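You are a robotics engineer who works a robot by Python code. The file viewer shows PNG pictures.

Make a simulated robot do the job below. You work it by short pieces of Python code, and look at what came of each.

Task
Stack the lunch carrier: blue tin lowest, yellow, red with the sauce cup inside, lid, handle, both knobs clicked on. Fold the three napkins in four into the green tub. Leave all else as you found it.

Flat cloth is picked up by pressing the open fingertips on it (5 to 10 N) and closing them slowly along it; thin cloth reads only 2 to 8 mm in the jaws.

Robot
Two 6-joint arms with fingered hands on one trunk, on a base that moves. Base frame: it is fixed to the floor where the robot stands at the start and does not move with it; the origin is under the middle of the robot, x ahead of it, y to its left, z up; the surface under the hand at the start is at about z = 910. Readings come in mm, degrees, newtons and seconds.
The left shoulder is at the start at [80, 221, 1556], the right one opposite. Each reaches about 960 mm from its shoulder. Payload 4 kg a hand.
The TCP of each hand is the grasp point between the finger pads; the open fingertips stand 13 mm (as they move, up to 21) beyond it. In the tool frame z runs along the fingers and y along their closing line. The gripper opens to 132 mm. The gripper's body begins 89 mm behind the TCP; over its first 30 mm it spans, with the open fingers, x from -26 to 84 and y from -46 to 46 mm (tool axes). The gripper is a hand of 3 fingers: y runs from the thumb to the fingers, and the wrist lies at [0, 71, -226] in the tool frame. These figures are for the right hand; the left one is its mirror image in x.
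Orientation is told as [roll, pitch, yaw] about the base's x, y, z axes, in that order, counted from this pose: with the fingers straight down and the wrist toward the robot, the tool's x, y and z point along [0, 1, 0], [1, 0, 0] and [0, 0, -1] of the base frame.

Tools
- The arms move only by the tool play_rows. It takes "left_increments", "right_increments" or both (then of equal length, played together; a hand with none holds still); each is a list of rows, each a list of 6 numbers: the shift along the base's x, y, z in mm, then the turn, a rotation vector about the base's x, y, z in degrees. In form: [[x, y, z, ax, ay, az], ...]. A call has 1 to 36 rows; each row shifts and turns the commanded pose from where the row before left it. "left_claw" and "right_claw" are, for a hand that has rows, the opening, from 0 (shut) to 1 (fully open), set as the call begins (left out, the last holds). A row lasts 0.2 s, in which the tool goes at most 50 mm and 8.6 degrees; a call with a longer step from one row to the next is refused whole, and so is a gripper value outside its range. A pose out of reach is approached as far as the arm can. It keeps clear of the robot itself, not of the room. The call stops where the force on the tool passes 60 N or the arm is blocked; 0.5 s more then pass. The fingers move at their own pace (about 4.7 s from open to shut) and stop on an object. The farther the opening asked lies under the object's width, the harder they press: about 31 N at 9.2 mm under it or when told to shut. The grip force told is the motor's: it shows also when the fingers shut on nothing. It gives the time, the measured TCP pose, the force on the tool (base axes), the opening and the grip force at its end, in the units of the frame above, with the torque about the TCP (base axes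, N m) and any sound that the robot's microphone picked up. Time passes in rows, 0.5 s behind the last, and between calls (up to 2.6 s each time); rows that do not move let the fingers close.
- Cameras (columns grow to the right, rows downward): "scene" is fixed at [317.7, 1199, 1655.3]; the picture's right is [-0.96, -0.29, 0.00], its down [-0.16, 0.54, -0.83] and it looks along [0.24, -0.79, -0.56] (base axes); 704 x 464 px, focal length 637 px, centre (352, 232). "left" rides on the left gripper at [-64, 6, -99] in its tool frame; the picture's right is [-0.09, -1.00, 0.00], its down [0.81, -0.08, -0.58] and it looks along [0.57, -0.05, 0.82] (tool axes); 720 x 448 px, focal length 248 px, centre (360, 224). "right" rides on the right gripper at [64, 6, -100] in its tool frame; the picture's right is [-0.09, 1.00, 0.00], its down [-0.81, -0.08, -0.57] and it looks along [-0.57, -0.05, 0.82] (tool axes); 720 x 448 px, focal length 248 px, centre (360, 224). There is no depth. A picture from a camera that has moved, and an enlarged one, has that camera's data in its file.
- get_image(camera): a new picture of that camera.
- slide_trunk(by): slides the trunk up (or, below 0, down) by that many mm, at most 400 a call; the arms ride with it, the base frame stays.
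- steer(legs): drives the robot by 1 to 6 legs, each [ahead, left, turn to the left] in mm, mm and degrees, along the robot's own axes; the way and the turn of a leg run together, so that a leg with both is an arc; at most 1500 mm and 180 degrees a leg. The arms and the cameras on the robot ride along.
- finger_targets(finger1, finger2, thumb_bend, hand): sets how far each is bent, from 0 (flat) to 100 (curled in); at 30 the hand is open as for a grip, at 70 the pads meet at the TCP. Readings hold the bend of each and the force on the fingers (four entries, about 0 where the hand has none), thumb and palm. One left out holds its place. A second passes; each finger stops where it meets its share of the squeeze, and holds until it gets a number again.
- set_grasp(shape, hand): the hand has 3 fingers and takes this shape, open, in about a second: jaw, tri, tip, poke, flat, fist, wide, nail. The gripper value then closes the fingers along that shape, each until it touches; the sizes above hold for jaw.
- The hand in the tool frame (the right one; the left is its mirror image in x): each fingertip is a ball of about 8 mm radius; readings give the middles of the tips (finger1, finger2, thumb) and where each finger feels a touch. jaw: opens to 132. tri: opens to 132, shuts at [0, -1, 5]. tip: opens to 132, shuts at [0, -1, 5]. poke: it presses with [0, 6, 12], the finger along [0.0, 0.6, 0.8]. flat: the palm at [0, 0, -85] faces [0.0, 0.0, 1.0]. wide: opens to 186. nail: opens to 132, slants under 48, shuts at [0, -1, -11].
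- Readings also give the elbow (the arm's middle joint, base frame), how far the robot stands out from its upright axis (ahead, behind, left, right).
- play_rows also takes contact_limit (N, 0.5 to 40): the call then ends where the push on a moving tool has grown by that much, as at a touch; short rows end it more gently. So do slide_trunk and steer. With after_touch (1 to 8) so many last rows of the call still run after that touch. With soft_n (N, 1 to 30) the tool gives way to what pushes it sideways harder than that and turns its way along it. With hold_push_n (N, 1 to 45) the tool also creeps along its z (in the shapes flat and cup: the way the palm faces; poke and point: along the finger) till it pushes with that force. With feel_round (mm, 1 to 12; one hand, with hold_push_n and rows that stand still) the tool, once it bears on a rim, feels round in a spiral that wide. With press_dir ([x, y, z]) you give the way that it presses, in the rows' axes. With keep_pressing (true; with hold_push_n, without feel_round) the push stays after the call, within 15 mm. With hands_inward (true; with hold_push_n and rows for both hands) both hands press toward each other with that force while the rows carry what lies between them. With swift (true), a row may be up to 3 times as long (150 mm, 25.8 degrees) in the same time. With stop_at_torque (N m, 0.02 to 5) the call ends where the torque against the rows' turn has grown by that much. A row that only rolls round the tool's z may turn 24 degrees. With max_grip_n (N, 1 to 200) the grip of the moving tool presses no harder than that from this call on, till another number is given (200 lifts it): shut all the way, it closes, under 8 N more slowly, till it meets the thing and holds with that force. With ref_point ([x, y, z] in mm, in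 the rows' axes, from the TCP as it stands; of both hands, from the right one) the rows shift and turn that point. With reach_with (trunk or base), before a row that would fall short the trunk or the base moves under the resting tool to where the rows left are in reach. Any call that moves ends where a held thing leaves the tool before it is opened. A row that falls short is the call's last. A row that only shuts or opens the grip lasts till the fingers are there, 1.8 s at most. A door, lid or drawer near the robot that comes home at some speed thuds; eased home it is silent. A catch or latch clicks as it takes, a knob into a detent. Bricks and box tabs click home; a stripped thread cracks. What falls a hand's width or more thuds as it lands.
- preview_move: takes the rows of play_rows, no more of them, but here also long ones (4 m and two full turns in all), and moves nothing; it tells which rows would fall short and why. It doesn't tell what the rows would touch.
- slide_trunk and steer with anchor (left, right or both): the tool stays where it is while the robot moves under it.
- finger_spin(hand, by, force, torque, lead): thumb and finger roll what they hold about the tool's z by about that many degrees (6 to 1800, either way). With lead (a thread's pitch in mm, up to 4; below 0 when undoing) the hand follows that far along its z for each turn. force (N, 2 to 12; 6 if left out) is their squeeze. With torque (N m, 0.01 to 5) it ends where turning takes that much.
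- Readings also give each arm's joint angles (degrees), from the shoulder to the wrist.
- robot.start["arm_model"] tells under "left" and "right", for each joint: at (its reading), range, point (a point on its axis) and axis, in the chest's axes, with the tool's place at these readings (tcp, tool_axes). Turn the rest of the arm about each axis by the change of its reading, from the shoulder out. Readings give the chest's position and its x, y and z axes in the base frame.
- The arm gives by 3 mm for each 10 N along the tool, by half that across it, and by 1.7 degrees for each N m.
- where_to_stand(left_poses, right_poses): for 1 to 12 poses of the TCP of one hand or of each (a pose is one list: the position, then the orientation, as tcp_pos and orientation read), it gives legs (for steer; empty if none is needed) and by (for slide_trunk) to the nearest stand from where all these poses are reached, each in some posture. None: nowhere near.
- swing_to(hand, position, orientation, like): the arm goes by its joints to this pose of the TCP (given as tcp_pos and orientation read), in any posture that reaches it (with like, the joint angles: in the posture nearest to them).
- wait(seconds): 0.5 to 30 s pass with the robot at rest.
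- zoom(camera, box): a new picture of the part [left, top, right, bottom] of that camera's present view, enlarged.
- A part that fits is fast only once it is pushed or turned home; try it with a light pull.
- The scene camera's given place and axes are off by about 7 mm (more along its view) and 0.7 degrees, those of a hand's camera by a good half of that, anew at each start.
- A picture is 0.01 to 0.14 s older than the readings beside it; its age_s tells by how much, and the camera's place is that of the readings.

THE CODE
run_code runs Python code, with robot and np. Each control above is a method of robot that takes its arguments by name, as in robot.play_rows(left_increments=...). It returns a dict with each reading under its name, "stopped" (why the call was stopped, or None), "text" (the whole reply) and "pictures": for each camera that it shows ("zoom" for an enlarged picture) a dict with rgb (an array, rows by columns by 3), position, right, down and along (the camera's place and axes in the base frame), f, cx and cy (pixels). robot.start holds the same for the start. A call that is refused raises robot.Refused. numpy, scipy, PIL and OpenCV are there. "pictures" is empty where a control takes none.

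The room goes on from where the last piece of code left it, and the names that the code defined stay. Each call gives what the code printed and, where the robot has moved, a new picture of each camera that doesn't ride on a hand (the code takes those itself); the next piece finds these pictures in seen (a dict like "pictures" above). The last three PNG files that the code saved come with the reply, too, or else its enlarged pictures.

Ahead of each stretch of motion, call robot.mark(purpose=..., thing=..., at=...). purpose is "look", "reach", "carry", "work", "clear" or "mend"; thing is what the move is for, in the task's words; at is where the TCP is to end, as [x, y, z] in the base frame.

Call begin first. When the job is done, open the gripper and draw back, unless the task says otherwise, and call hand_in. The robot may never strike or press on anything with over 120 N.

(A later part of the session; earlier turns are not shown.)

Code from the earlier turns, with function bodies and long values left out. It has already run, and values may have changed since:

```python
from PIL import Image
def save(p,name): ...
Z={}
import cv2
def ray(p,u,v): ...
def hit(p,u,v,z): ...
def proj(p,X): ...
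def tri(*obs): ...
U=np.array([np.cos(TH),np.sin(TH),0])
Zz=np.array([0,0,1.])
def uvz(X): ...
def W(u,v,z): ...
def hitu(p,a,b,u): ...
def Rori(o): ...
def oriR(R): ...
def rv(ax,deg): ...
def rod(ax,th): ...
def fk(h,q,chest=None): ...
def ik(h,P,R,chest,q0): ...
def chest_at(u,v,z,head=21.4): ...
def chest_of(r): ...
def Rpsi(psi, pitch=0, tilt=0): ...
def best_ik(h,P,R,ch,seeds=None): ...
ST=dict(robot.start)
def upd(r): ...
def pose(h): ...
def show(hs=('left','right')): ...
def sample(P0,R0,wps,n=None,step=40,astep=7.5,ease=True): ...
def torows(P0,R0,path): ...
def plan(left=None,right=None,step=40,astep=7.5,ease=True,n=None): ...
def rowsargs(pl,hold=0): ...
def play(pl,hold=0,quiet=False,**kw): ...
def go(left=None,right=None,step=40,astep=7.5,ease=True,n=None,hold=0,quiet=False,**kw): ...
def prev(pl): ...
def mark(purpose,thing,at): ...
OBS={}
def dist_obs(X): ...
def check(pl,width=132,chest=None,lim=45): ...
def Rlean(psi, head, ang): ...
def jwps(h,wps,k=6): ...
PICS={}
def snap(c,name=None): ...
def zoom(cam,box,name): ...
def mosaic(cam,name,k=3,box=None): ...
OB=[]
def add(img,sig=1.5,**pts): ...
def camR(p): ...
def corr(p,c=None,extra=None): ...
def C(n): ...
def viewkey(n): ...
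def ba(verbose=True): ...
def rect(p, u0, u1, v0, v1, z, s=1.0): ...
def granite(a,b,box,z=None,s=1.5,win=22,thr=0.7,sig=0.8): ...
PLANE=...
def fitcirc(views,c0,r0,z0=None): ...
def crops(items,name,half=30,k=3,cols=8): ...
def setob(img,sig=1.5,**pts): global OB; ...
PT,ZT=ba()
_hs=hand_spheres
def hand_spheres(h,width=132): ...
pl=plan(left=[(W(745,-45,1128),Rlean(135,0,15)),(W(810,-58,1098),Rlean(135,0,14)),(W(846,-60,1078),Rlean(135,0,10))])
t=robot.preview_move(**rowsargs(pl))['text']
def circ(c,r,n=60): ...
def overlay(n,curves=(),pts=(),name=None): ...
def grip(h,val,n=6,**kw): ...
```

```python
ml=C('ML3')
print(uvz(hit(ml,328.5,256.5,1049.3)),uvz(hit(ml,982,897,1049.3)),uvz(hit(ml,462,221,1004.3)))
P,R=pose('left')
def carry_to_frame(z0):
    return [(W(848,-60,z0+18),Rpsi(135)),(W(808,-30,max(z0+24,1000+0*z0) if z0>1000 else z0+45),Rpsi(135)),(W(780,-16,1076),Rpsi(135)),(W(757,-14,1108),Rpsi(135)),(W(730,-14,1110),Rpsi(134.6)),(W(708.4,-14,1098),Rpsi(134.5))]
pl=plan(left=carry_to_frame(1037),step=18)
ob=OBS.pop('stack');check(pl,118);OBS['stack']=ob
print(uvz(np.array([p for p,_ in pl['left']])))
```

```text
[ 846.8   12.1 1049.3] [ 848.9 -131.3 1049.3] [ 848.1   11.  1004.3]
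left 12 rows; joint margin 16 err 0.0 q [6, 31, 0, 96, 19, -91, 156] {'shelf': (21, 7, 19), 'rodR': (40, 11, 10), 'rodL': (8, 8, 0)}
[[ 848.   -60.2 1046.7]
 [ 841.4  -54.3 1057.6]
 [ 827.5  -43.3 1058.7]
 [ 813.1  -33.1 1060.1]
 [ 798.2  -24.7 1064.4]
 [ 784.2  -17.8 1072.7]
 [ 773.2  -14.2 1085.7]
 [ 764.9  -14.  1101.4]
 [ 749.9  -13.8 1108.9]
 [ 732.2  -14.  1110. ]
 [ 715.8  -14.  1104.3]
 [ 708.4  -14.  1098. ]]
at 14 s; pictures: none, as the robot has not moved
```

```python
pl=plan(left=[(W(848,-60,1055),Rpsi(135)),(W(842,-55,1060),Rpsi(135)),(W(808,-32,1064),Rpsi(135)),(W(782,-19,1078),Rpsi(135)),(W(759,-16,1110),Rpsi(135)),(W(730,-15,1112),Rpsi(134.6)),(W(708.6,-14.5,1098),Rpsi(134.5))],step=16)
mark('carry','blue tin',W(708.4,-14,953))
play(pl)
mosaic('left','ML4',3,(120,0,600,448));save(PICS['ML4'],'ML4.png')
def zoomat(cam,X,name,k=6):
    b=snap(cam);q=proj(corr(b),X);H,Wd=b['rgb'].shape[:2];w,h=Wd/k,H/k
    x=np.clip(q[0]-w/2,0,Wd-w);y=np.clip(q[1]-h/2,0,H-h)
    p=zoom(cam,[x,y,x+w,y+h],name);PICS[name]=p;return p
zoomat('right',W(708,-14,1092),'R4z',5);zoomat('scene',W(708,30,1100),'S4z',6)
```

```text
left uvz [ 709.1  -14.7 1097.9] tilt,pitch,psi [  0.    0.3 134.7] F [ 2.6 -1.9 -6.6] T [20. 27. 11.] w 117.8 gf 20.1 q [6, 31, 0, 97, 19, -91, 157]
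at 17 s; pictures: scene, ML4.png, R4z.png, S4z.png
```

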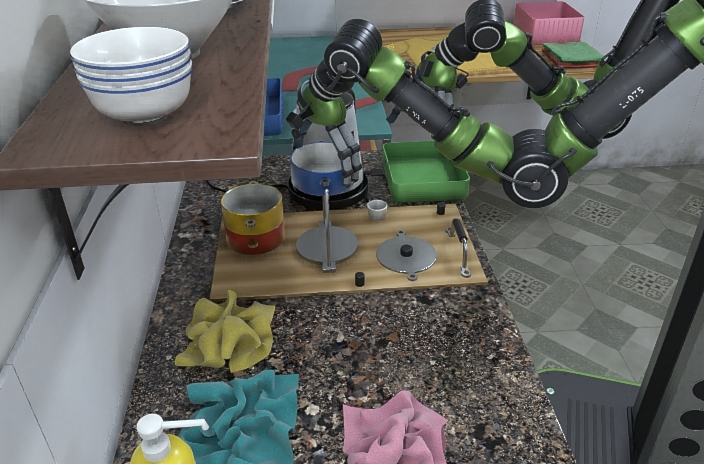

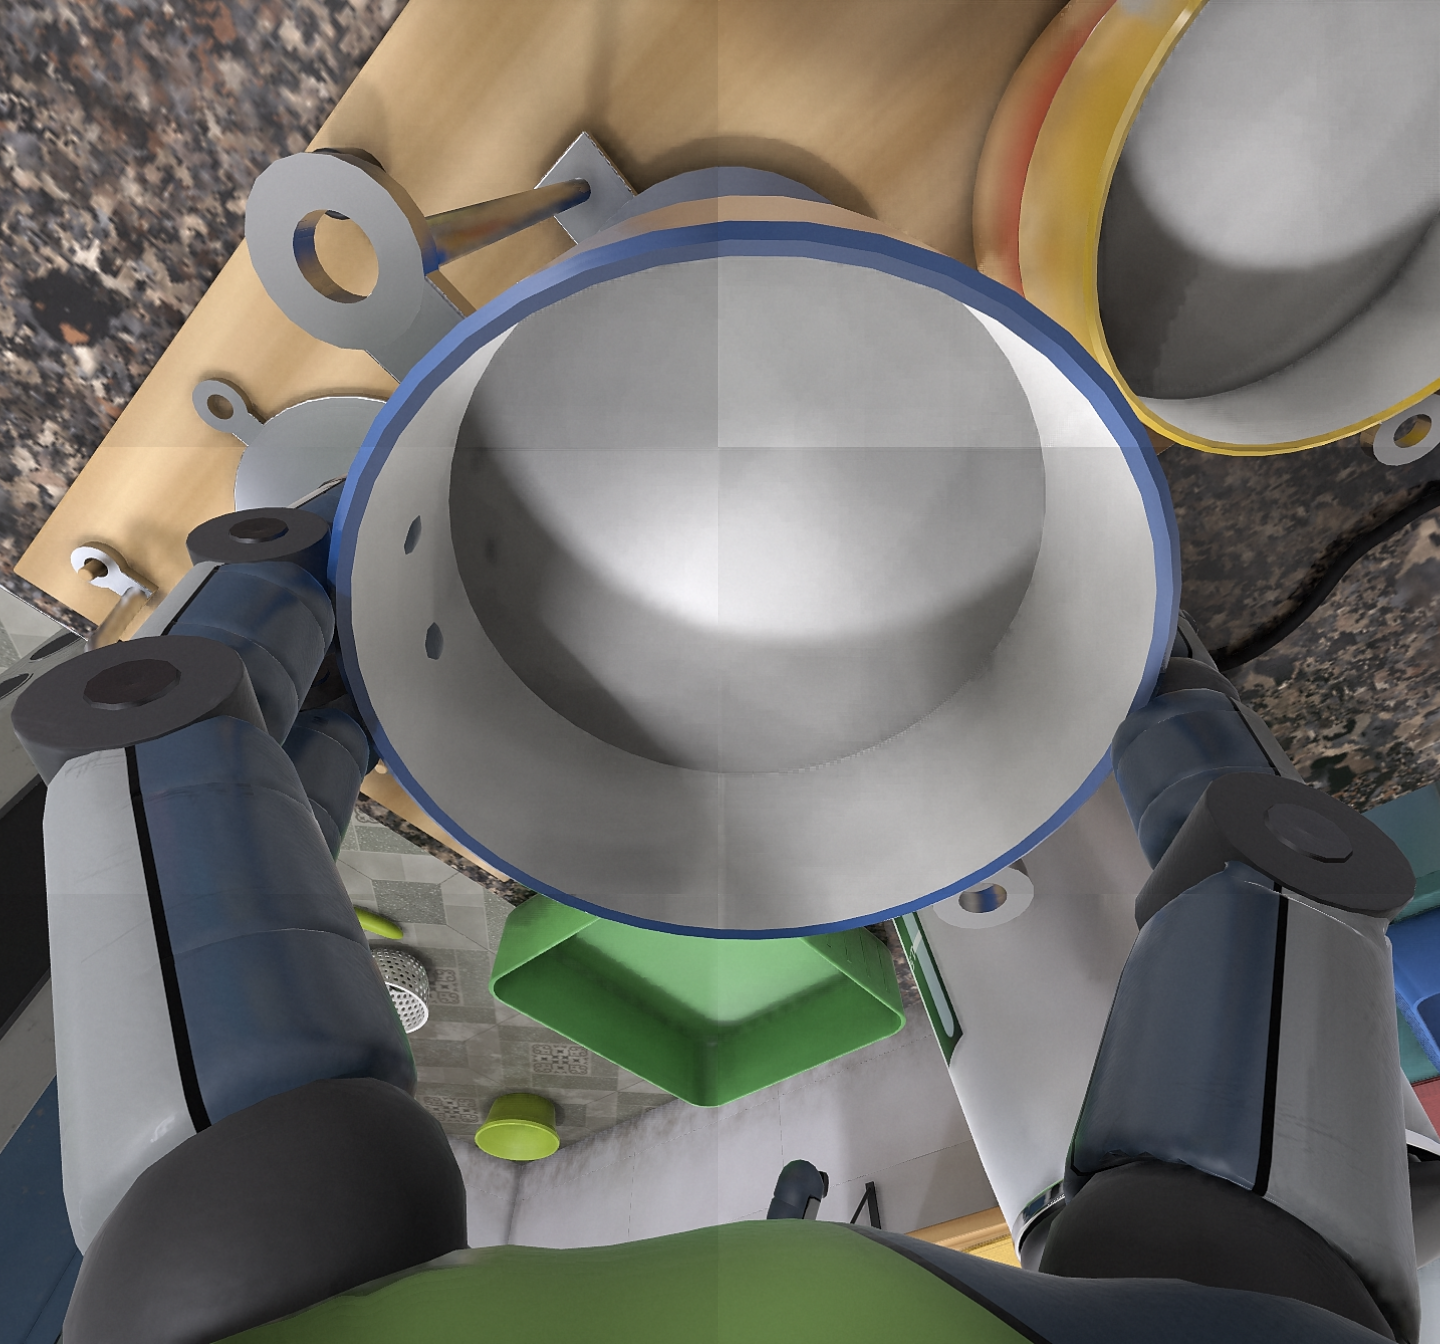

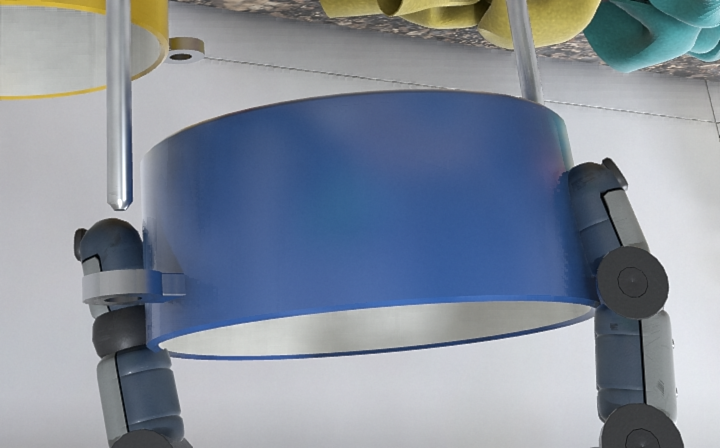

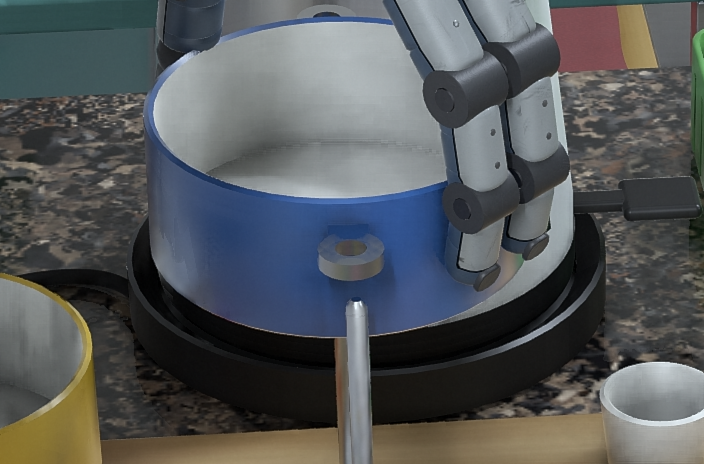

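```python
add('R4z',2,rodR=(120,209.5),t1R=(118,298.5))
add('S4z',1.5,rodL=(356.5,299.5),t1L=(351,247),t1R=(327,14.5))
add('ML4',t1L=(336,256),t1R=(983,898),lidL=(219,406),baseL=(579,193),yelR=(1412,431),pegL=(88,572),bNL=(15,571))
add('ML3',yelL=(462,221),baseL=(100,426))
for a,b in [('ML4','ML1'),('ML2','ML1'),('ML3','ML1'),('ML2','MS1'),('ML4','MS1')]:
    m=granite(a,b,(390,1020,-420,500));PLANE+=m;print(a,b,len(m))
PT,ZT=ba()
print('L',uvz(PT['rodL']-PT['t1L']),'R',uvz(PT['rodR']-PT['t1R']))
```

```text
ML4 ML1 18
ML2 ML1 15
ML3 ML1 11
ML2 MS1 20
ML4 MS1 3
left [-4.28, 3.21, -5.51, -0.1, -0.19, 0.3] +- [0.55, 0.99, 1.41, 0.08, 0.08, 0.11]
right [1.04, 3.02, 5.5, -0.21, -0.03, 0.34] +- [0.57, 1.25, 1.22, 0.11, 0.12, 0.1]
scene [-1.33, 2.91, 9.18, -0.2, -0.43, 0.45] +- [2.45, 1.54, 2.71, 0.04, 0.1, 0.07]
table 911.0061690464003 1.50206333725939 cost 67.85607275808141 473
{'ML1': {}, 'ML3': {}, 'ML4': {}, 'MR1': {'baseL': [0.3, 2.9]}, 'R4z': {}, 'S0': {'brk': [-1.0, -2.3]}, 'S4z': {'t1R': [0.1, 2.8]}, 'z1': {}, 'z2': {}, 'z3': {'cup': [-0.0, 3.8]}, 'z4': {}, 'z5': {'blueL': [-0.5, 2.6]}, 'z6': {'lidK': [-1.4, 5.4], 'baseL': [1.8, -2.4]}, 'z9': {}, ('ML1', 'MS1'): (27, np.float64(0.13)), ('MR1', 'MS1'): (2, np.float64(0.17)), ('ML1', 'MR1'): (13, np.float64(0.19)), ('L0', 'ML1'): (5, np.float64(0.21)), ('R0', 'ML1'): (15, np.float64(0.47)), ('R0', 'MR1'): (4, np.float64(0.44)), ('ML4', 'ML1'): (18, np.float64(0.19)), ('ML2', 'ML1'): (15, np.float64(0.14)), ('ML3', 'ML1'): (11, np.float64(0.19)), ('ML2', 'MS1'): (20, np.float64(0.1)), ('ML4', 'MS1'): (3, np.float64(0.08))}
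bFL [921.  119.2 917.3] [1.5 1.8 2. ] | bNL [424.7 118.4 917.5] [0.8 0.8 1.6] | bNR [ 425.6 -150.2  917.1] [0.8 1.8 2. ] | baseL [707.5  56.  928.3] [0.7 0.5 1.6] | baseR [708.4 -85.6 927.7] [0.8 0.6 1.8] | blueL [ 847.8   10.8 1049.2] [0.9 1.  1.6] | blueR [ 849.4 -130.1 1049.4] [1.  0.7 1.7] | brk [1019.   364.  1169.5] [1.9 2.4 2.2] | cup [ 599.2 -114.5  946.6] [0.5 0.5 1.7] | knobL [654.9 103.1 941.7] [0.7 0.6 1.6] | knobR [ 464.7 -115.6  939.8] [0.6 0.6 1.6] | lidK [558.9  24.6 936.6] [0.6 0.6 1.6] | lidL [558.4  95.8 922.8] [0.8 0.6 1.6] | lidR [558.9 -46.1 923.2] [0.6 0.5 1.6] | pegL [459.1  95.  929.7] [0.9 0.8 1.6] | pegR [460.1 -47.  930.6] [0.6 0.6 1.6] | redR [ 849.  -130.5  957.9] [2.7 1.3 2. ] | rodL [ 708.    56.2 1091.7] [0.6 0.5 1.6] | rodR [ 709.   -85.  1091.7] [0.6 0.6 1.6] | t1L [ 709.    57.  1109.8] [0.6 0.5 1.6] | t1R [ 709.6  -85.5 1111.4] [0.5 0.7 1.6] | yelL [ 847.9   11.3 1004.1] [0.7 0.6 1.7] | yelR [ 848.9 -130.3 1003.9] [0.8 0.7 1.7] | 
L [ -1.   -0.9 -18. ] R [ -0.7   0.5 -19.7]
at 17 s; pictures: none, as the robot has not moved
```

```python
P,R=pose('left')
d=W(-0.9,-0.2,0);R2=rv([0,1,0],0)@Rpsi(134.6)
pl=plan(left=[(P+d-Zz*8,R2),(P+d-Zz*40,R2),(P+d+W(-0.3,-0.2,-149),R2)],step=10,ease=False)
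check(pl,118)
print(uvz(np.array(ST['left_wrist_force'])))
play(pl,contact_limit=6)
zoomat('scene',W(708,30,980),'S5z',4);snap('left','L5')
```

```text
left 15 rows; joint margin 16 err 0.0 q [6, 23, 0, 82, 20, -70, 149] {'rodR': (24, 13, 15), 'rodL': (18, 14, 16), 'counter': (24, 14, 10), 'stack': (21, 13, 11)}
[ 2.6 -1.9 -6.6]
STOPPED stopped in row 15 (left hand): the force on the tool changed by as much as was asked; the commanded pose now lies on the row's line, as far along as the tool got
left uvz [707.9 -15.  955.3] tilt,pitch,psi [ -0.2  -0.4 134.7] F [-0.6 -0.8  0.7] T [17. -1.  3.] w 117.8 gf 20.6 q [6, 23, 0, 84, 19, -72, 150]
at 24 s; pictures: scene, S5z.png, L5.png
```

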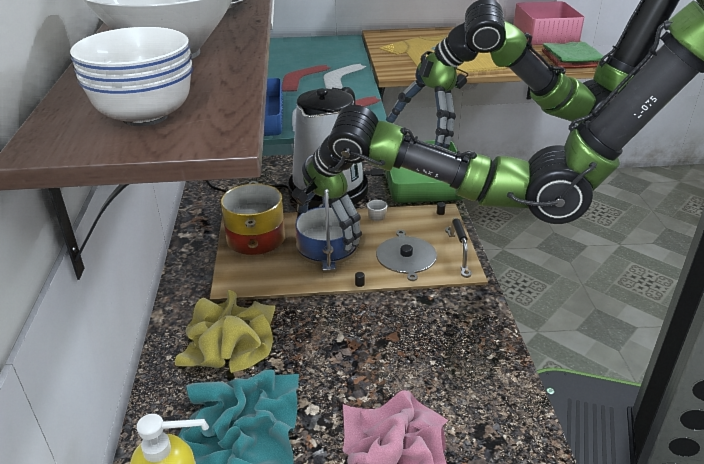

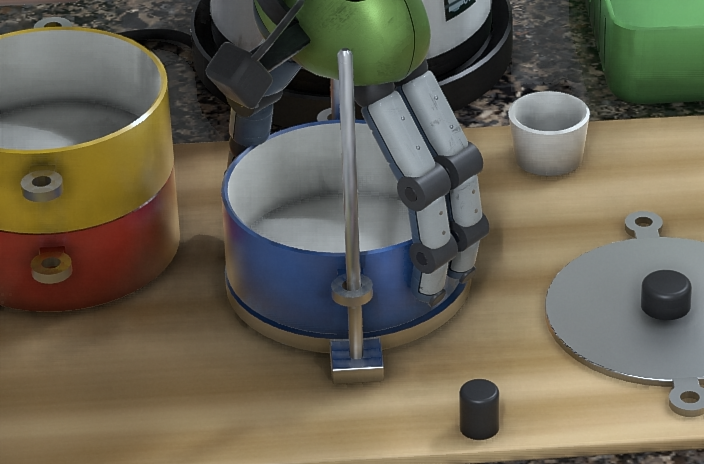

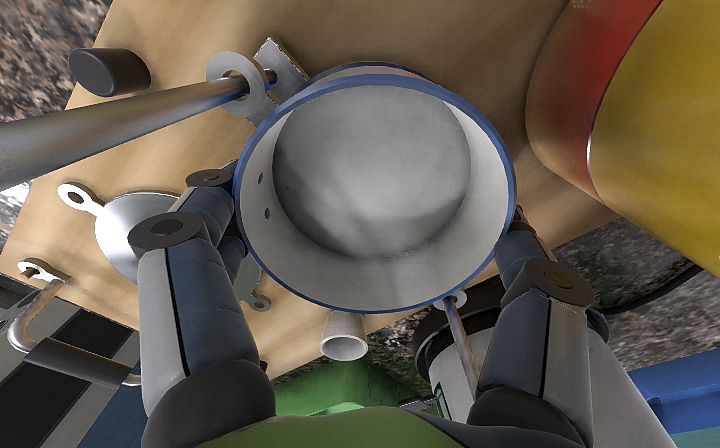

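```python
mark('clear','blue tin',W(708,-15,1030))
grip('left',1.0,3)
OBS['stack']=('cyl',848,-60,58,920,1012.5);OBS['tins']=('cyl',708,-14.5,58,920,976)
P,R=pose('left')
pl=plan(left=[(W(708,-15,1000),Rpsi(135)),(W(715,-28,1036),Rpsi(135)),(W(750,-52,1044),Rpsi(135)),(W(815,-60,1042),Rpsi(135)),(W(846,-60,1028),Rpsi(135)),(W(848.2,-60,1012),Rpsi(135)),(W(848.2,-60,992),Rpsi(135))],step=22)
check(pl);print(uvz(np.array([p for p,_ in pl['left']])))
```

```text
left uvz [707.4 -14.8 954.8] tilt,pitch,psi [ -0.3  -0.1 134.7] F [ 0.9 -1.1  0.1] T [ 6. -0.  1.] w 131.2 gf 0.0 q [6, 23, 0, 84, 19, -72, 150]
left 14 rows; joint margin 17 err 0.0 q [5, 55, 0, 32, 23, -53, 143] {'shelf': (43, 9, 19), 'rodR': (24, 0, 15), 'rodL': (17, 0, 16), 'counter': (41, 0, 10), 'stack': (7, 11, 10), 'tins': (7, 0, 10)}
[[ 707.4  -14.8  966. ]
 [ 707.7  -14.9  986.3]
 [ 708.3  -15.6 1006.5]
 [ 710.9  -21.6 1025.7]
 [ 719.9  -32.7 1038.8]
 [ 735.8  -44.5 1042.9]
 [ 753.9  -53.4 1044. ]
 [ 773.8  -57.6 1043.7]
 [ 794.   -59.1 1043.1]
 [ 814.3  -60.  1042. ]
 [ 833.9  -60.2 1037.2]
 [ 847.1  -60.  1023.4]
 [ 848.2  -60.  1003.2]
 [ 848.2  -60.   992. ]]
at 26 s; pictures: scene
```

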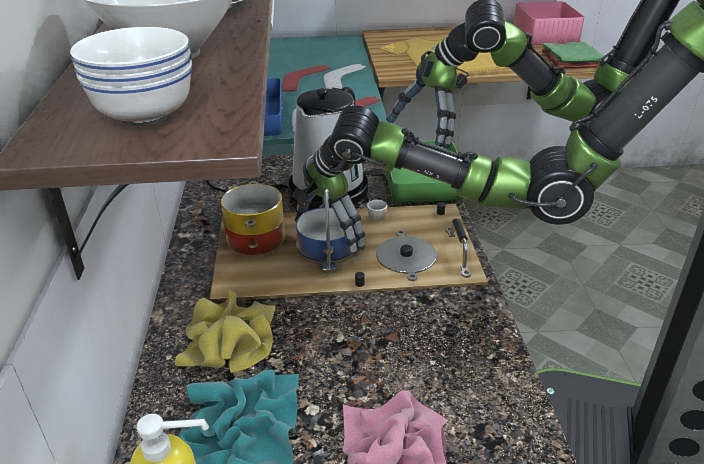

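```python
mark('reach','yellow tin',W(848.2,-60,992))
def go2(h,segs,**kw):
    # several stretches with their own pace in one call
    P,R=pose(h);path=[]
    for wps,step in segs:
        path+=sample(P,R,wps,None,step,7.5,False);P,R=path[-1]
    return {h:path}
pl=go2('left',[([(W(708,-15,1000),Rpsi(135)),(W(715,-28,1038),Rpsi(135)),(W(750,-52,1048),Rpsi(135)),(W(825,-60,1046),Rpsi(135))],24),([(W(843,-60,1042),Rpsi(135)),(W(848.2,-60,1032),Rpsi(135))],9),([(W(848.2,-60,992),Rpsi(135))],13)])
play(pl)
grip('left',0.0,3,max_grip_n=20);print(ST['left_touch'],ST['left_fingertips'])
snap('left','L6')
```

```text
left uvz [848.5 -60.1 991.9] tilt,pitch,psi [  0.3   0.  134.7] F [ 0.6 -0.7  0.7] T [ 9.  9. -1.] w 131.0 gf 0.0 q [5, 54, 0, 36, 23, -56, 144]
left uvz [848.5 -60.3 992.3] tilt,pitch,psi [  0.2  -0.1 134.7] F [ 0.8 -1.   1. ] T [17. 13. -1.] w 115.0 gf 19.8 q [5, 54, 0, 36, 22, -56, 144]
[[-11.2, 56.8, 4.9], [9.9, 57.2, 4.4], [-1.6, -57.0, -18.4]] [[-12.7, 62.5, 4.6], [11.9, 61.8, 4.6], [0.4, -67.1, 5.6]]
at 33 s; pictures: scene, L6.png
```

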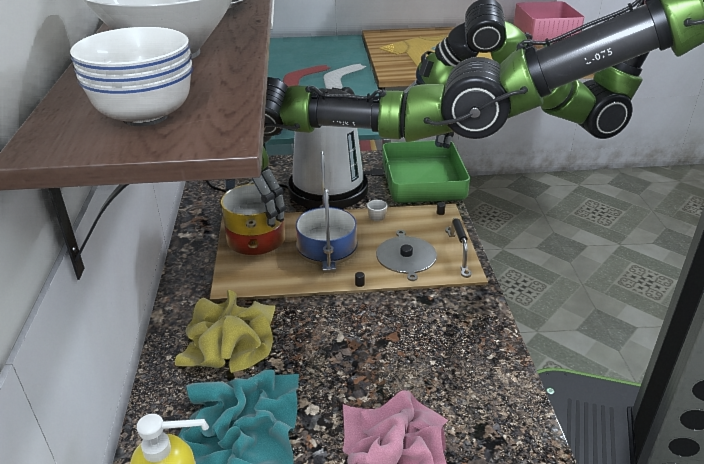

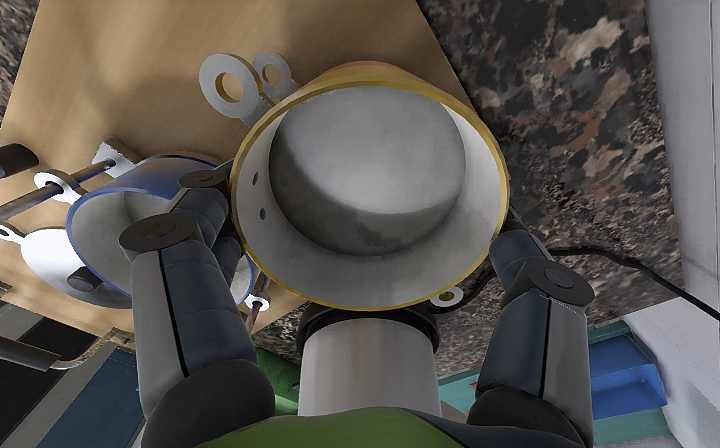

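```python
mark('carry','yellow tin',W(708,-15,1000))
pl=plan(left=[(W(848.3,-60,1010),Rpsi(134.8)),(W(842,-55,1022),Rpsi(134.8)),(W(808,-33,1050),Rpsi(134.8)),(W(782,-19,1078),Rpsi(134.8)),(W(759,-16,1110),Rpsi(134.8)),(W(730,-15,1112),Rpsi(134.6)),(W(708,-14.7,1096),Rpsi(134.5))],step=18)
play(pl)
mosaic('left','ML7',3,(120,0,600,448))
zoomat('right',W(708,-14,1092),'R7z',5);zoomat('scene',W(708,30,1100),'S7z',6)
crops([('ML7','L',336,256),('ML7','R',983,898),('ML4','L',336,256),('ML4','R',983,898)],'cr',half=60,k=2,cols=4)
```

```text
left uvz [ 707.5  -14.5 1096.2] tilt,pitch,psi [  0.2   0.  134.7] F [ 0.5 -0.2 -1.1] T [4. 8. 1.] w 115.5 gf 19.8 q [6, 30, 0, 97, 19, -91, 157]
at 36 s; pictures: scene, R7z.png, S7z.png, cr.png
```

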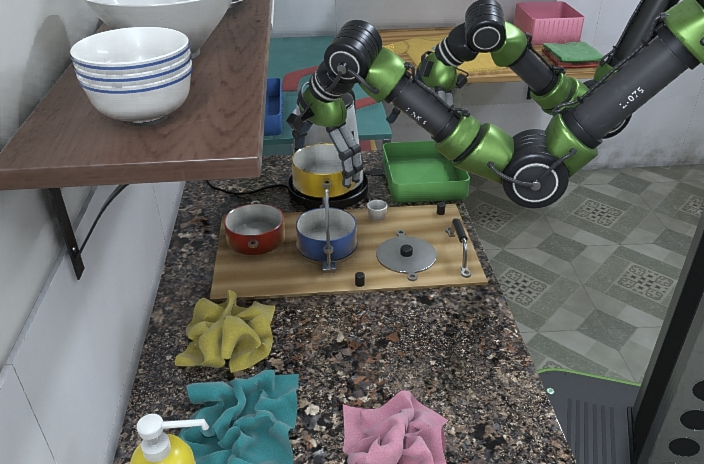

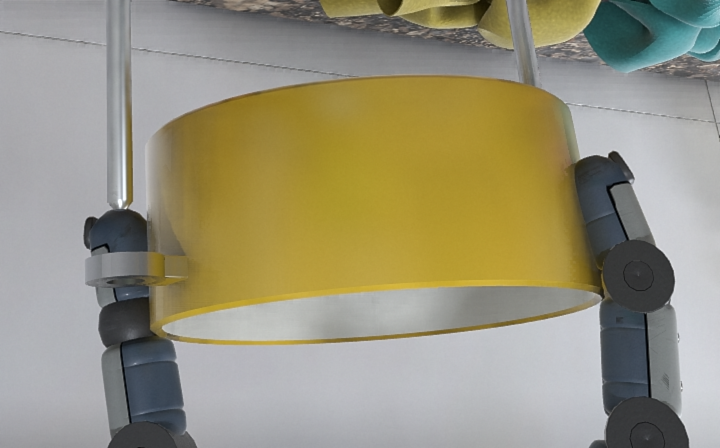

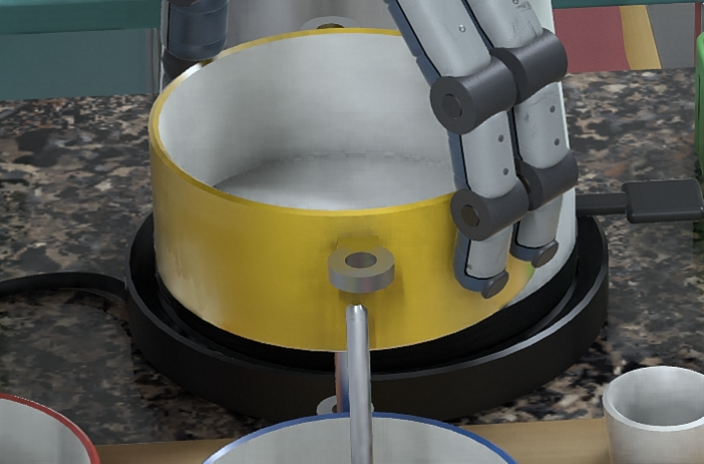

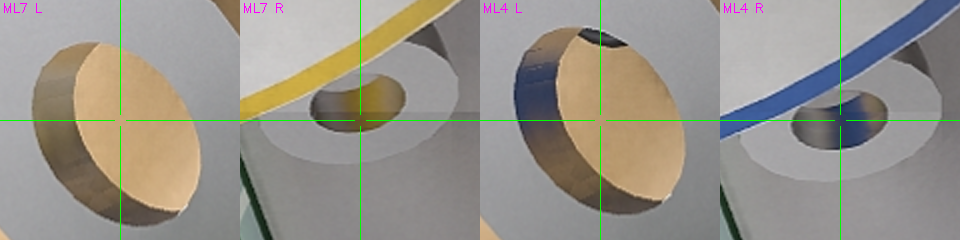

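```python
def align(hL,hR,tL=None,tR=None,verbose=True):
    tL=PT['rodL'] if tL is None else tL;tR=PT['rodR'] if tR is None else tR
    d=(tL+tR)/2-(hL+hR)/2
    a=uvz(hL-hR);b=uvz(tL-tR)
    yaw=np.degrees(np.arctan2(b[1],b[0])-np.arctan2(a[1],a[0]))
    if verbose: print('holes',uvz(hL),uvz(hR),'span',np.linalg.norm(a).round(1),'shift',uvz(d),'yaw',yaw.round(2))
    return d,yaw,(hL+hR)/2
def tipcheck(r,s,pr,ps):
    print('tip px err right',np.array(pr)-proj(C(r),PT['rodR']),'scene',np.array(ps)-proj(C(s),PT['rodL']))
tipcheck('R7z','S7z',(120,208.5),(357.5,305))
hL,e1=tri((C('ML7'),334.5,263),(C('S7z'),361,260));hR,e2=tri((C('ML7'),982,889.5),(C('R7z'),121,282));print(e1,e2)
d,yaw,c=align(hL,hR)
```

```text
tip px err right [-0.2 -1.4] scene [1.4 0.9]
[0.1 0.1] [0.1 0.1]
holes [ 706.1   57.3 1106.7] [ 708.4  -85.1 1107.8] span 142.3 shift [  1.2  -0.5 -15.5] yaw -0.54
at 36 s; pictures: none, as the robot has not moved
```

```python
def thread(h,d,yaw,c,zend,step=10,lim=6):
    P,R=pose(h);Rz=rv(Zz,yaw);dd=np.array([d[0],d[1],0]);P2=c+Rz@(P-c)+dd;R2=Rz@R
    pl=plan(**{h:[(P2-Zz*6,R2),(P2-Zz*20,R2),(np.r_[P2[:2],zend],R2)]},step=step,ease=False)
    print('F before',uvz(np.array(ST[h+'_wrist_force'])))
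    return play(pl,contact_limit=lim)
thread('left',W(1.0,-0.5,0),-0.45,c,994)
zoomat('scene',W(708,30,1000),'S8z',4);snap('left','L8')
```

```text
F before [ 0.5 -0.2 -1.1]
STOPPED stopped in row 11 (left hand): the force on the tool changed by as much as was asked; the commanded pose now lies on the row's line, as far along as the tool got
left uvz [ 709.1  -15.2 1002.7] tilt,pitch,psi [  0.1  -0.1 134.1] F [-0.9 -0.8  0.4] T [16.  6.  0.] w 115.8 gf 20.2 q [6, 25, 0, 89, 19, -78, 152]
at 41 s; pictures: scene, S8z.png, L8.png
```

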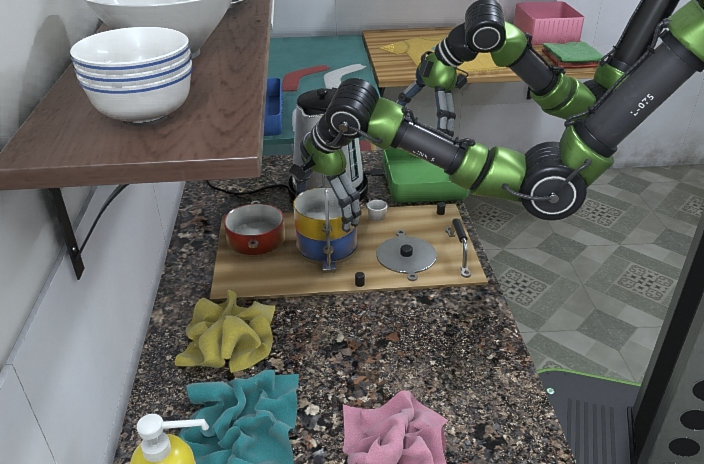

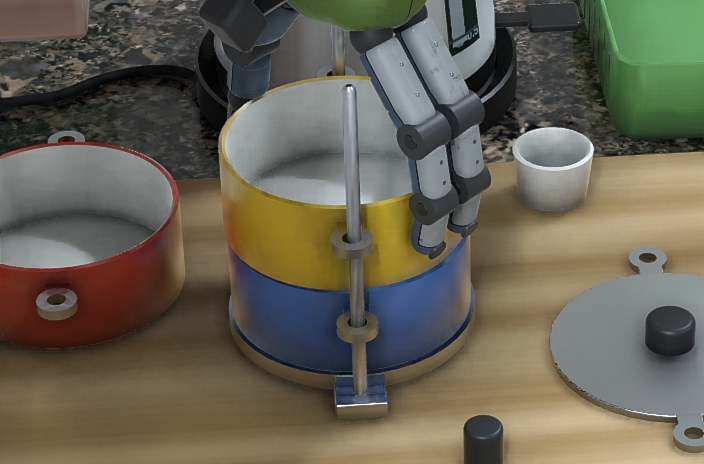

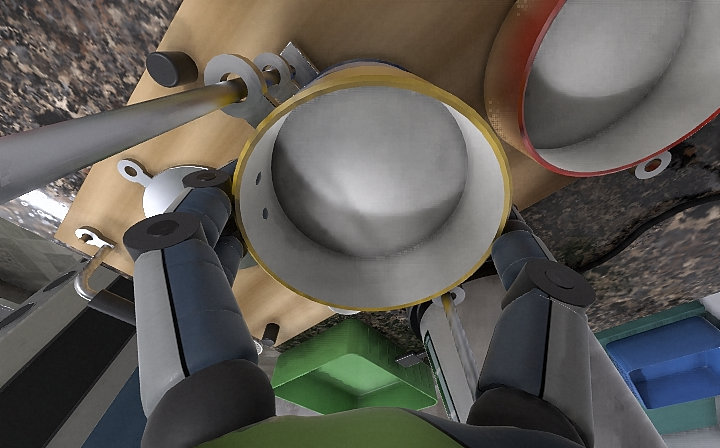

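```python
mark('clear','yellow tin',W(712,-25,1050))
grip('left',0.98,3)
OBS['stack']=('cyl',848,-60,58,920,967.5);OBS['tins']=('cyl',708,-14.5,58,920,1022)
pl=go2('left',[([(W(709,-15,1035),Rpsi(134.8)),(W(716,-28,1052),Rpsi(135)),(W(750,-52,1055),Rpsi(135)),(W(825,-60,1052),Rpsi(135))],24),([(W(843,-60,1047),Rpsi(135)),(W(848.4,-60,1035),Rpsi(135))],10),([(W(848.4,-60,990),Rpsi(135))],20),([(W(848.4,-60,947),Rpsi(135))],14)])
check(pl,129)
mark('reach','red tin',W(848.4,-60,947))
play(pl)
grip('left',0.0,3,max_grip_n=20);print(ST['left_touch'],ST['left_fingertips'])
snap('left','L9');zoomat('scene',W(760,0,980),'S9z',3.5)
```

```text
left uvz [ 709.4  -15.  1002.6] tilt,pitch,psi [  0.1   0.3 134.2] F [-0.3 -0.6 -0.7] T [ 4. -9.  2.] w 131.0 gf 0.1 q [6, 25, 0, 89, 20, -78, 152]
left 19 rows; joint margin 5 err 4.7 q [5, 64, 0, 7, 30, -38, 133] {'shelf': (32, 7, 19), 'rodR': (32, 0, 13), 'rodL': (20, 0, 3), 'counter': (22, 18, 0), 'stack': (6, 18, 11), 'tins': (5, 0, 5)}
  >> left hand out of reach, approached as far as the arm can: row 19 (row 19: the arm is stretched; short by 7.0 mm and 0.0 degrees)
left uvz [849.9 -60.4 952.4] tilt,pitch,psi [ -0.2  -0.2 134.7] F [-0.3 -0.2  0.1] T [ 1. -6.  1.] w 130.0 gf 0.0 q [5, 64, 0, 7, 29, -39, 133]
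left uvz [849.6 -60.8 952.5] tilt,pitch,psi [ -0.2  -0.3 134.7] F [-0.1 -0.4 -0.1] T [ 4. -1.  0.] w 111.5 gf 20.0 q [5, 64, 0, 7, 29, -39, 134]
[[-11.2, 58.9, 5.8], [10.1, 57.4, 6.3], [-1.4, -55.3, -1.7]] [[-11.5, 63.4, 5.7], [11.9, 62.3, 6.2], [0.0, -62.2, 5.2]]
at 49 s; pictures: scene, L9.png, S9z.png
```

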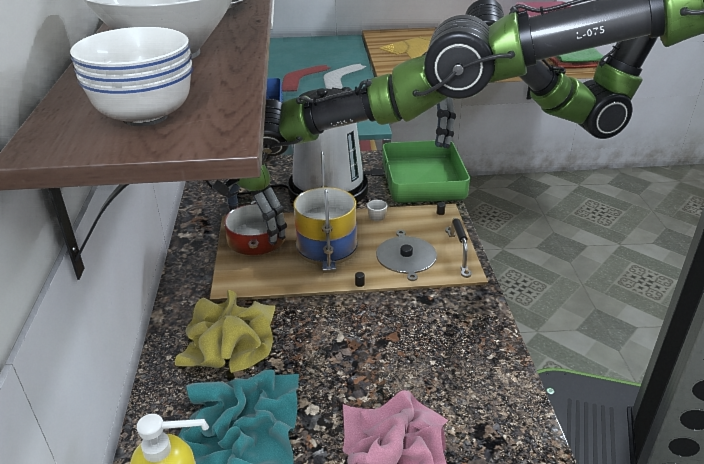

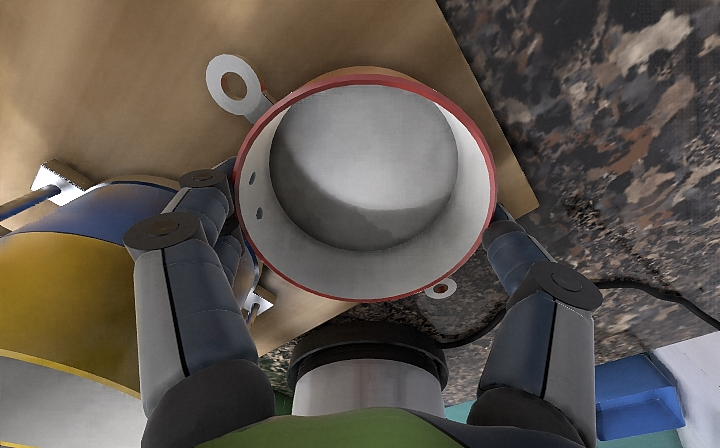

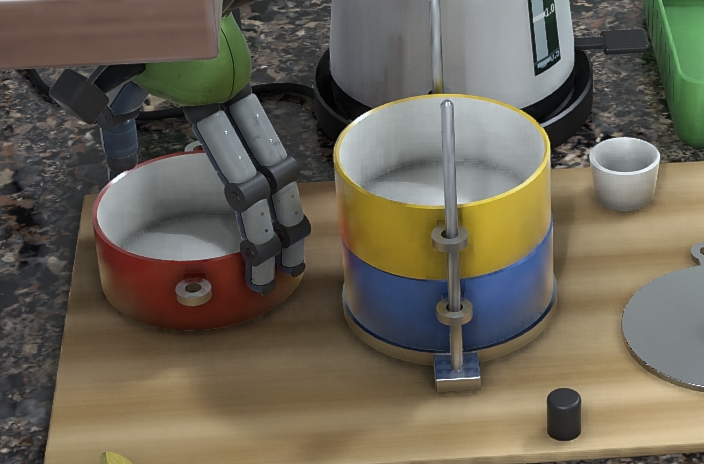

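```python
mark('carry','red tin',W(708,-15,1053))
pl=go2('left',[([(W(849,-60.5,985),Rpsi(134.7))],14),([(W(848,-60,1045),Rpsi(134.7)),(W(840,-54,1064),Rpsi(134.7)),(W(808,-34,1072),Rpsi(134.7)),(W(782,-20,1085),Rpsi(134.7)),(W(759,-16,1114),Rpsi(134.7)),(W(730,-15,1116),Rpsi(134.5))],18),([(W(709,-15,1101),Rpsi(134.3))],10)])
check(pl,112)
play(pl)
mosaic('left','ML10',3,(120,0,600,448))
zoomat('right',W(708,-14,1092),'R10z',5);zoomat('scene',W(708,30,1100),'S10z',6)
crops([('ML10','L',336,256),('ML10','R',970,880)],'cr',half=60,k=2,cols=2)
```

```text
left 19 rows; joint margin 0 err 690.3 q [6, 33, 0, 93, 19, -91, -172] {'shelf': (-36, 2, 20), 'rodR': (39, 18, 10), 'rodL': (15, 14, 0), 'counter': (38, 0, 10), 'stack': (-3, 0, 5), 'tins': (16, 3, 6)}
left uvz [ 706.9  -14.2 1102.3] tilt,pitch,psi [  0.2   0.3 134.6] F [-0.5 -0.1 -1.3] T [ 3. -6.  1.] w 111.5 gf 20.1 q [6, 31, 0, 97, 19, -92, 157]
at 53 s; pictures: scene, R10z.png, S10z.png, cr.png
```

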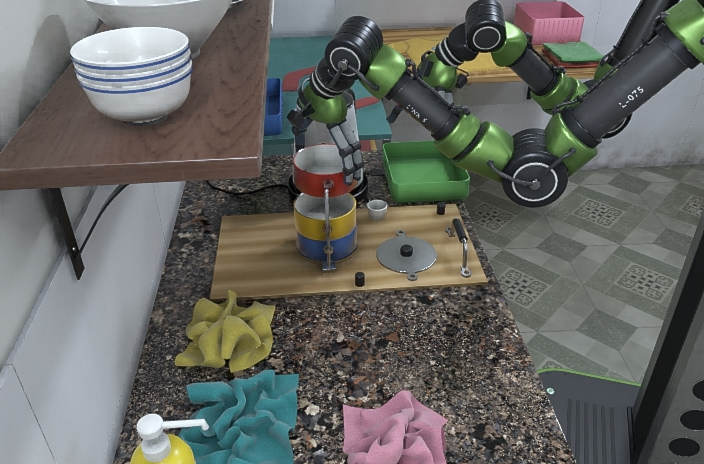

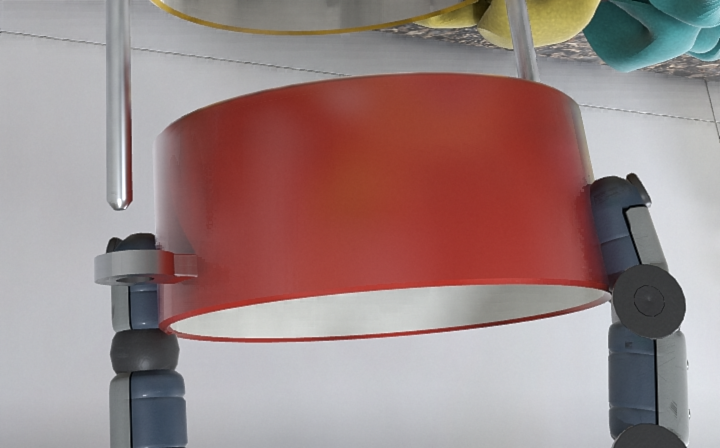

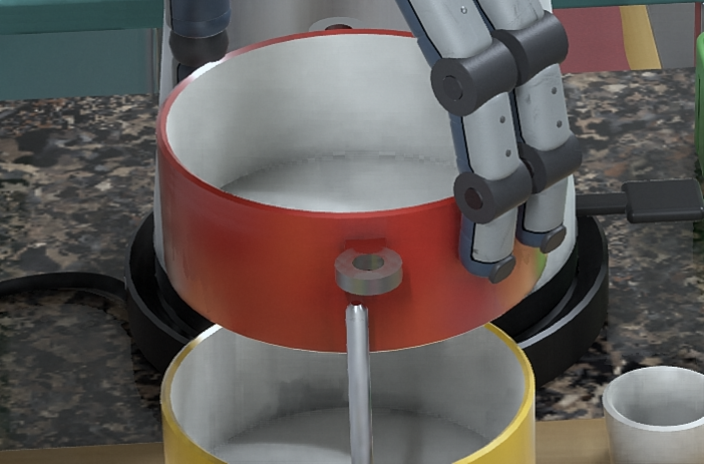

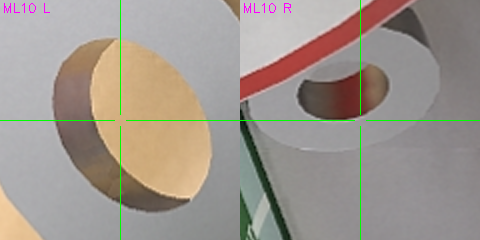

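```python
tipcheck('R10z','S10z',(120,209),(357,305))
hL,e1=tri((C('ML10'),342,258.5),(C('S10z'),368,262));hR,e2=tri((C('ML10'),961.5,865.5),(C('R10z'),130,280));print(e1,e2)
d,yaw,c=align(hL,hR)
if max(e1.max(),e2.max())<1 and np.linalg.norm(d[:2])<5 and abs(yaw)<1.5:
    thread('left',d-U*0.15,yaw,c,1045)
    zoomat('scene',W(708,30,1040),'S11z',4);snap('left','L11')
```

```text
tip px err right [ 0.1 -0.8] scene [0.9 0.9]
[0.1 0.1] [0.2 0.2]
holes [ 704.2   58.5 1106.6] [ 705.8  -83.9 1107.7] span 142.4 shift [  3.5  -1.7 -15.5] yaw -0.25
F before [-0.5 -0.1 -1.3]
STOPPED stopped in row 6 (left hand): the force on the tool changed by as much as was asked; the commanded pose now lies on the row's line, as far along as the tool got
left uvz [ 710.8  -16.1 1054.2] tilt,pitch,psi [  0.3   0.  134.1] F [0.8 0.  0.9] T [ 1. 14. -1.] w 110.8 gf 19.7 q [6, 28, 0, 93, 19, -85, 154]
at 56 s; pictures: scene, S11z.png, L11.png
```

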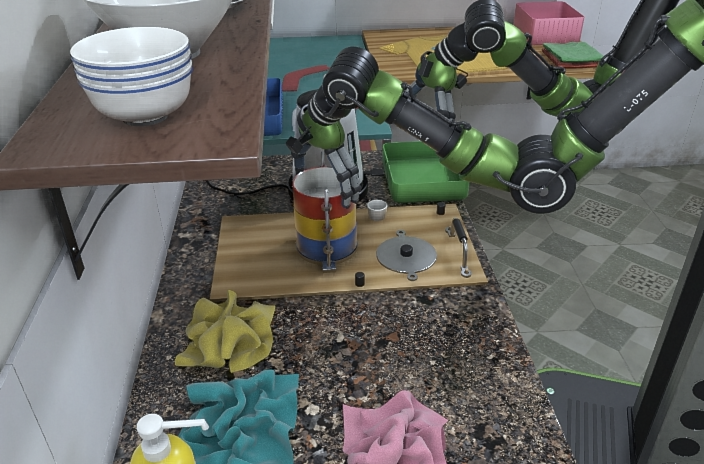

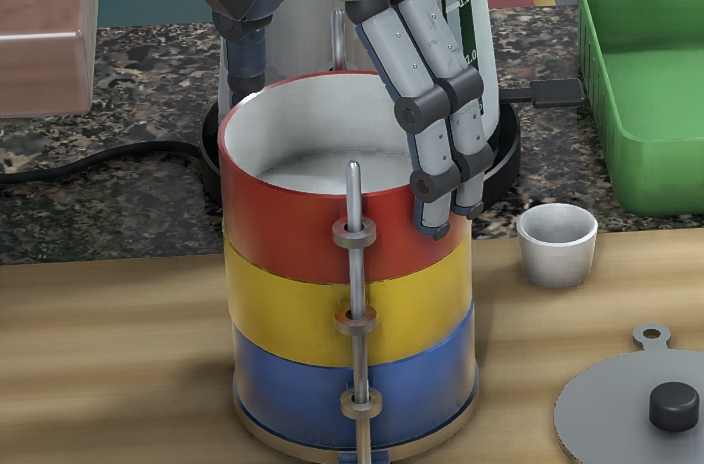

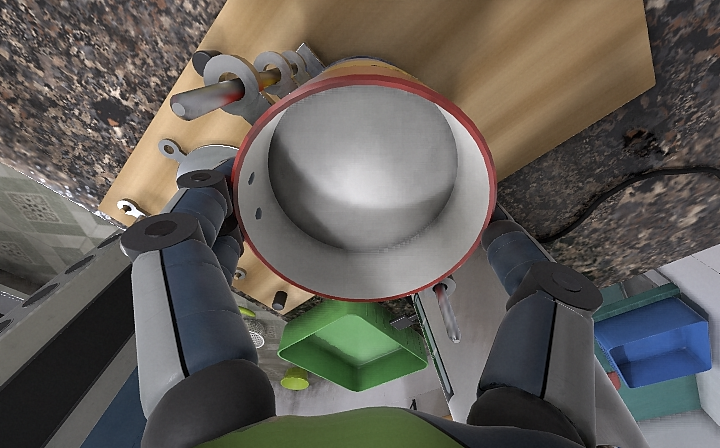

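```python
OBS.pop('stack');OBS['tins']=('cyl',708,-14.5,58,920,1068)
OBS['lid']=('cyl',559,24.6,58,915,924);OBS['lugR']=('cyl',709,-85,10,920,1062);OBS['lugL']=('cyl',708,56,10,920,1062)
print(fitcirc([(C('ML1'),[(1017,681),(1101,679),(1059,643),(1059,719)]),(C('MR1'),[(1028,457),(1140,455),(1084,415),(1084,499)])],(599,-114,946),20))
Rc=Rlean(90,0,12)
pl=go2('left',[([(W(711,-16,1100),Rpsi(134)),(W(700,-25,1118),Rlean(130,0,2)),(W(650,-70,1116),Rlean(110,0,8)),(W(608,-108,1075),Rlean(93,0,12)),(W(599,-114.5,1020),Rc),(W(599,-114.5,975),Rc)],25)])
check(pl,132);print(uvz(np.array([p for p,_ in pl['left']])))
prev(pl)
ch=chest_of(ST)
for lean in (30,40,50):
  for dz in (0,100):
    c2=(ch[0]+Zz*dz,ch[1])
    print(lean,dz,[ (lambda r:None if r is None else (round(r[0]),r[1].round().astype(int).tolist()))(best_ik('left',W(*p),Rlean(0,0,lean),c2,[[0,20,0,90,0,-90,0]])) for p in [(460,24,975),(500,24,1100),(708,-14,1165)]])
```

```text
(array([ 598.9, -114.4,   20.7,  946.9]), array([ 0.2, -0.4,  0.2,  0.2,  0.2, -0.4, -0.1,  0.1]))
left 13 rows; joint margin 16 err 0.0 q [-8, 14, 0, 100, 29, -83, 119] {'kettle': (9, 6, 11), 'rodR': (23, 3, 10), 'rodL': (28, 0, 1), 'tub': (20, 12, 11), 'tins': (6, 0, 5), 'lid': (37, 12, 5), 'lugR': (38, 0, 10), 'lugL': (24, 0, 0)}
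[[ 711.   -16.  1078.3]
 [ 710.8  -16.2 1102.4]
 [ 698.3  -26.4 1118. ]
 [ 680.9  -41.8 1117.7]
 [ 663.8  -57.5 1116.9]
 [ 646.3  -73.3 1115.3]
 [ 630.1  -88.2 1105.8]
 [ 616.3 -100.8 1090.7]
 [ 606.6 -109.1 1070.4]
 [ 601.4 -112.8 1047.2]
 [ 599.  -114.5 1023.3]
 [ 599.  -114.5  999.1]
 [ 599.  -114.5  975. ]]
every row is in reach
left fingertips at the last pose, as now bent (base frame): [[587.0, 176.0, 972.0], [566.0, 168.0, 966.0], [622.0, 56.0, 970.0]]
30 0 [None, None, None]
30 100 [(5, [-10, -13, 0, 114, 5, -110, 32]), None, None]
40 0 [None, None, None]
40 100 [(17, [-14, -18, 0, 116, 0, -98, 35]), None, None]
50 0 [(12, [-19, -21, 0, 132, -7, -103, 39]), None, None]
50 100 [(29, [-19, -23, 0, 116, -6, -86, 41]), (7, [-14, -14, 0, 131, -6, -108, 33]), (1, [-3, 19, 0, 104, -4, -114, 22])]
at 56 s; pictures: scene
```

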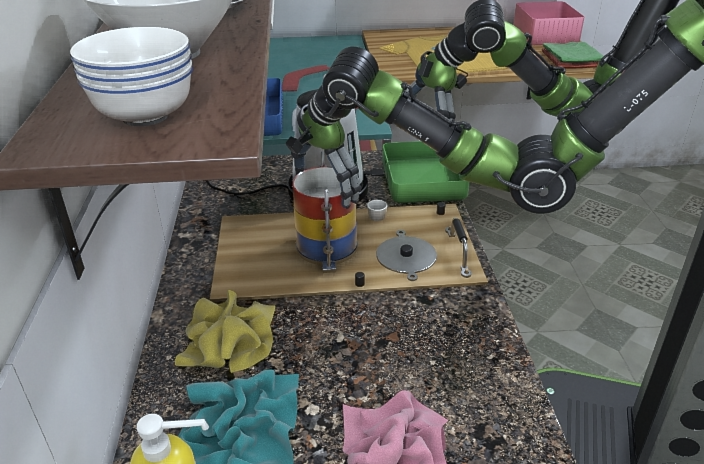

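```python
def still(h,n): return [pose(h)]*n
mark('clear','red tin',W(706,-18,1114))
P,R=pose('left')
play({'left':still('left',3)+sample(P,R,[(W(711,-16,1090),R),(W(706,-18,1114),R)],None,22)},left_claw=0.96)
mark('reach','sauce cup',W(599,-114.4,940))
pl=go2('left',[([(W(650,-55,1116),Rlean(115,0,8)),(W(606,-100,1075),Rlean(95,0,12)),(W(599,-114,1020),Rc)],26),([(W(599,-114.4,972),Rc)],17)])
check(pl,100)
play(pl,left_claw=0.47);print(ST['left_fingertips'])
snap('left','L12');overlay('L12',[circ(W(598.9,-114.4,946.9),20.7)],[pose('left')[0]])
zoomat('right',W(708,-14,1020),'R12z',2.5)
```

```text
left uvz [ 704.8  -18.  1113.1] tilt,pitch,psi [  0.3   0.2 134.1] F [ 0.1  0.4 -0.7] T [-8.  1. -3.] w 126.8 gf 0.1 q [6, 32, 0, 98, 19, -93, 157]
left 12 rows; joint margin 19 err 0.0 q [-8, 13, 0, 99, 29, -83, 119] {'kettle': (33, 11, 11), 'rodR': (15, 1, 10), 'tub': (21, 11, 11), 'tins': (30, 5, 0), 'lid': (40, 11, 5), 'lugR': (41, 0, 10)}
left uvz [ 599.3 -114.4  972.2] tilt,pitch,psi [-12.   -0.1  90.4] F [-0.4  0.9  0. ] T [-16.  -5.  -3.] w 61.5 gf 0.0 q [-8, 13, 0, 100, 29, -83, 119]
[[-12.2, 38.6, 5.4], [11.2, 38.8, 5.6], [-0.8, -40.6, 3.6]]
at 61 s; pictures: scene, L12.png, R12z.png
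```

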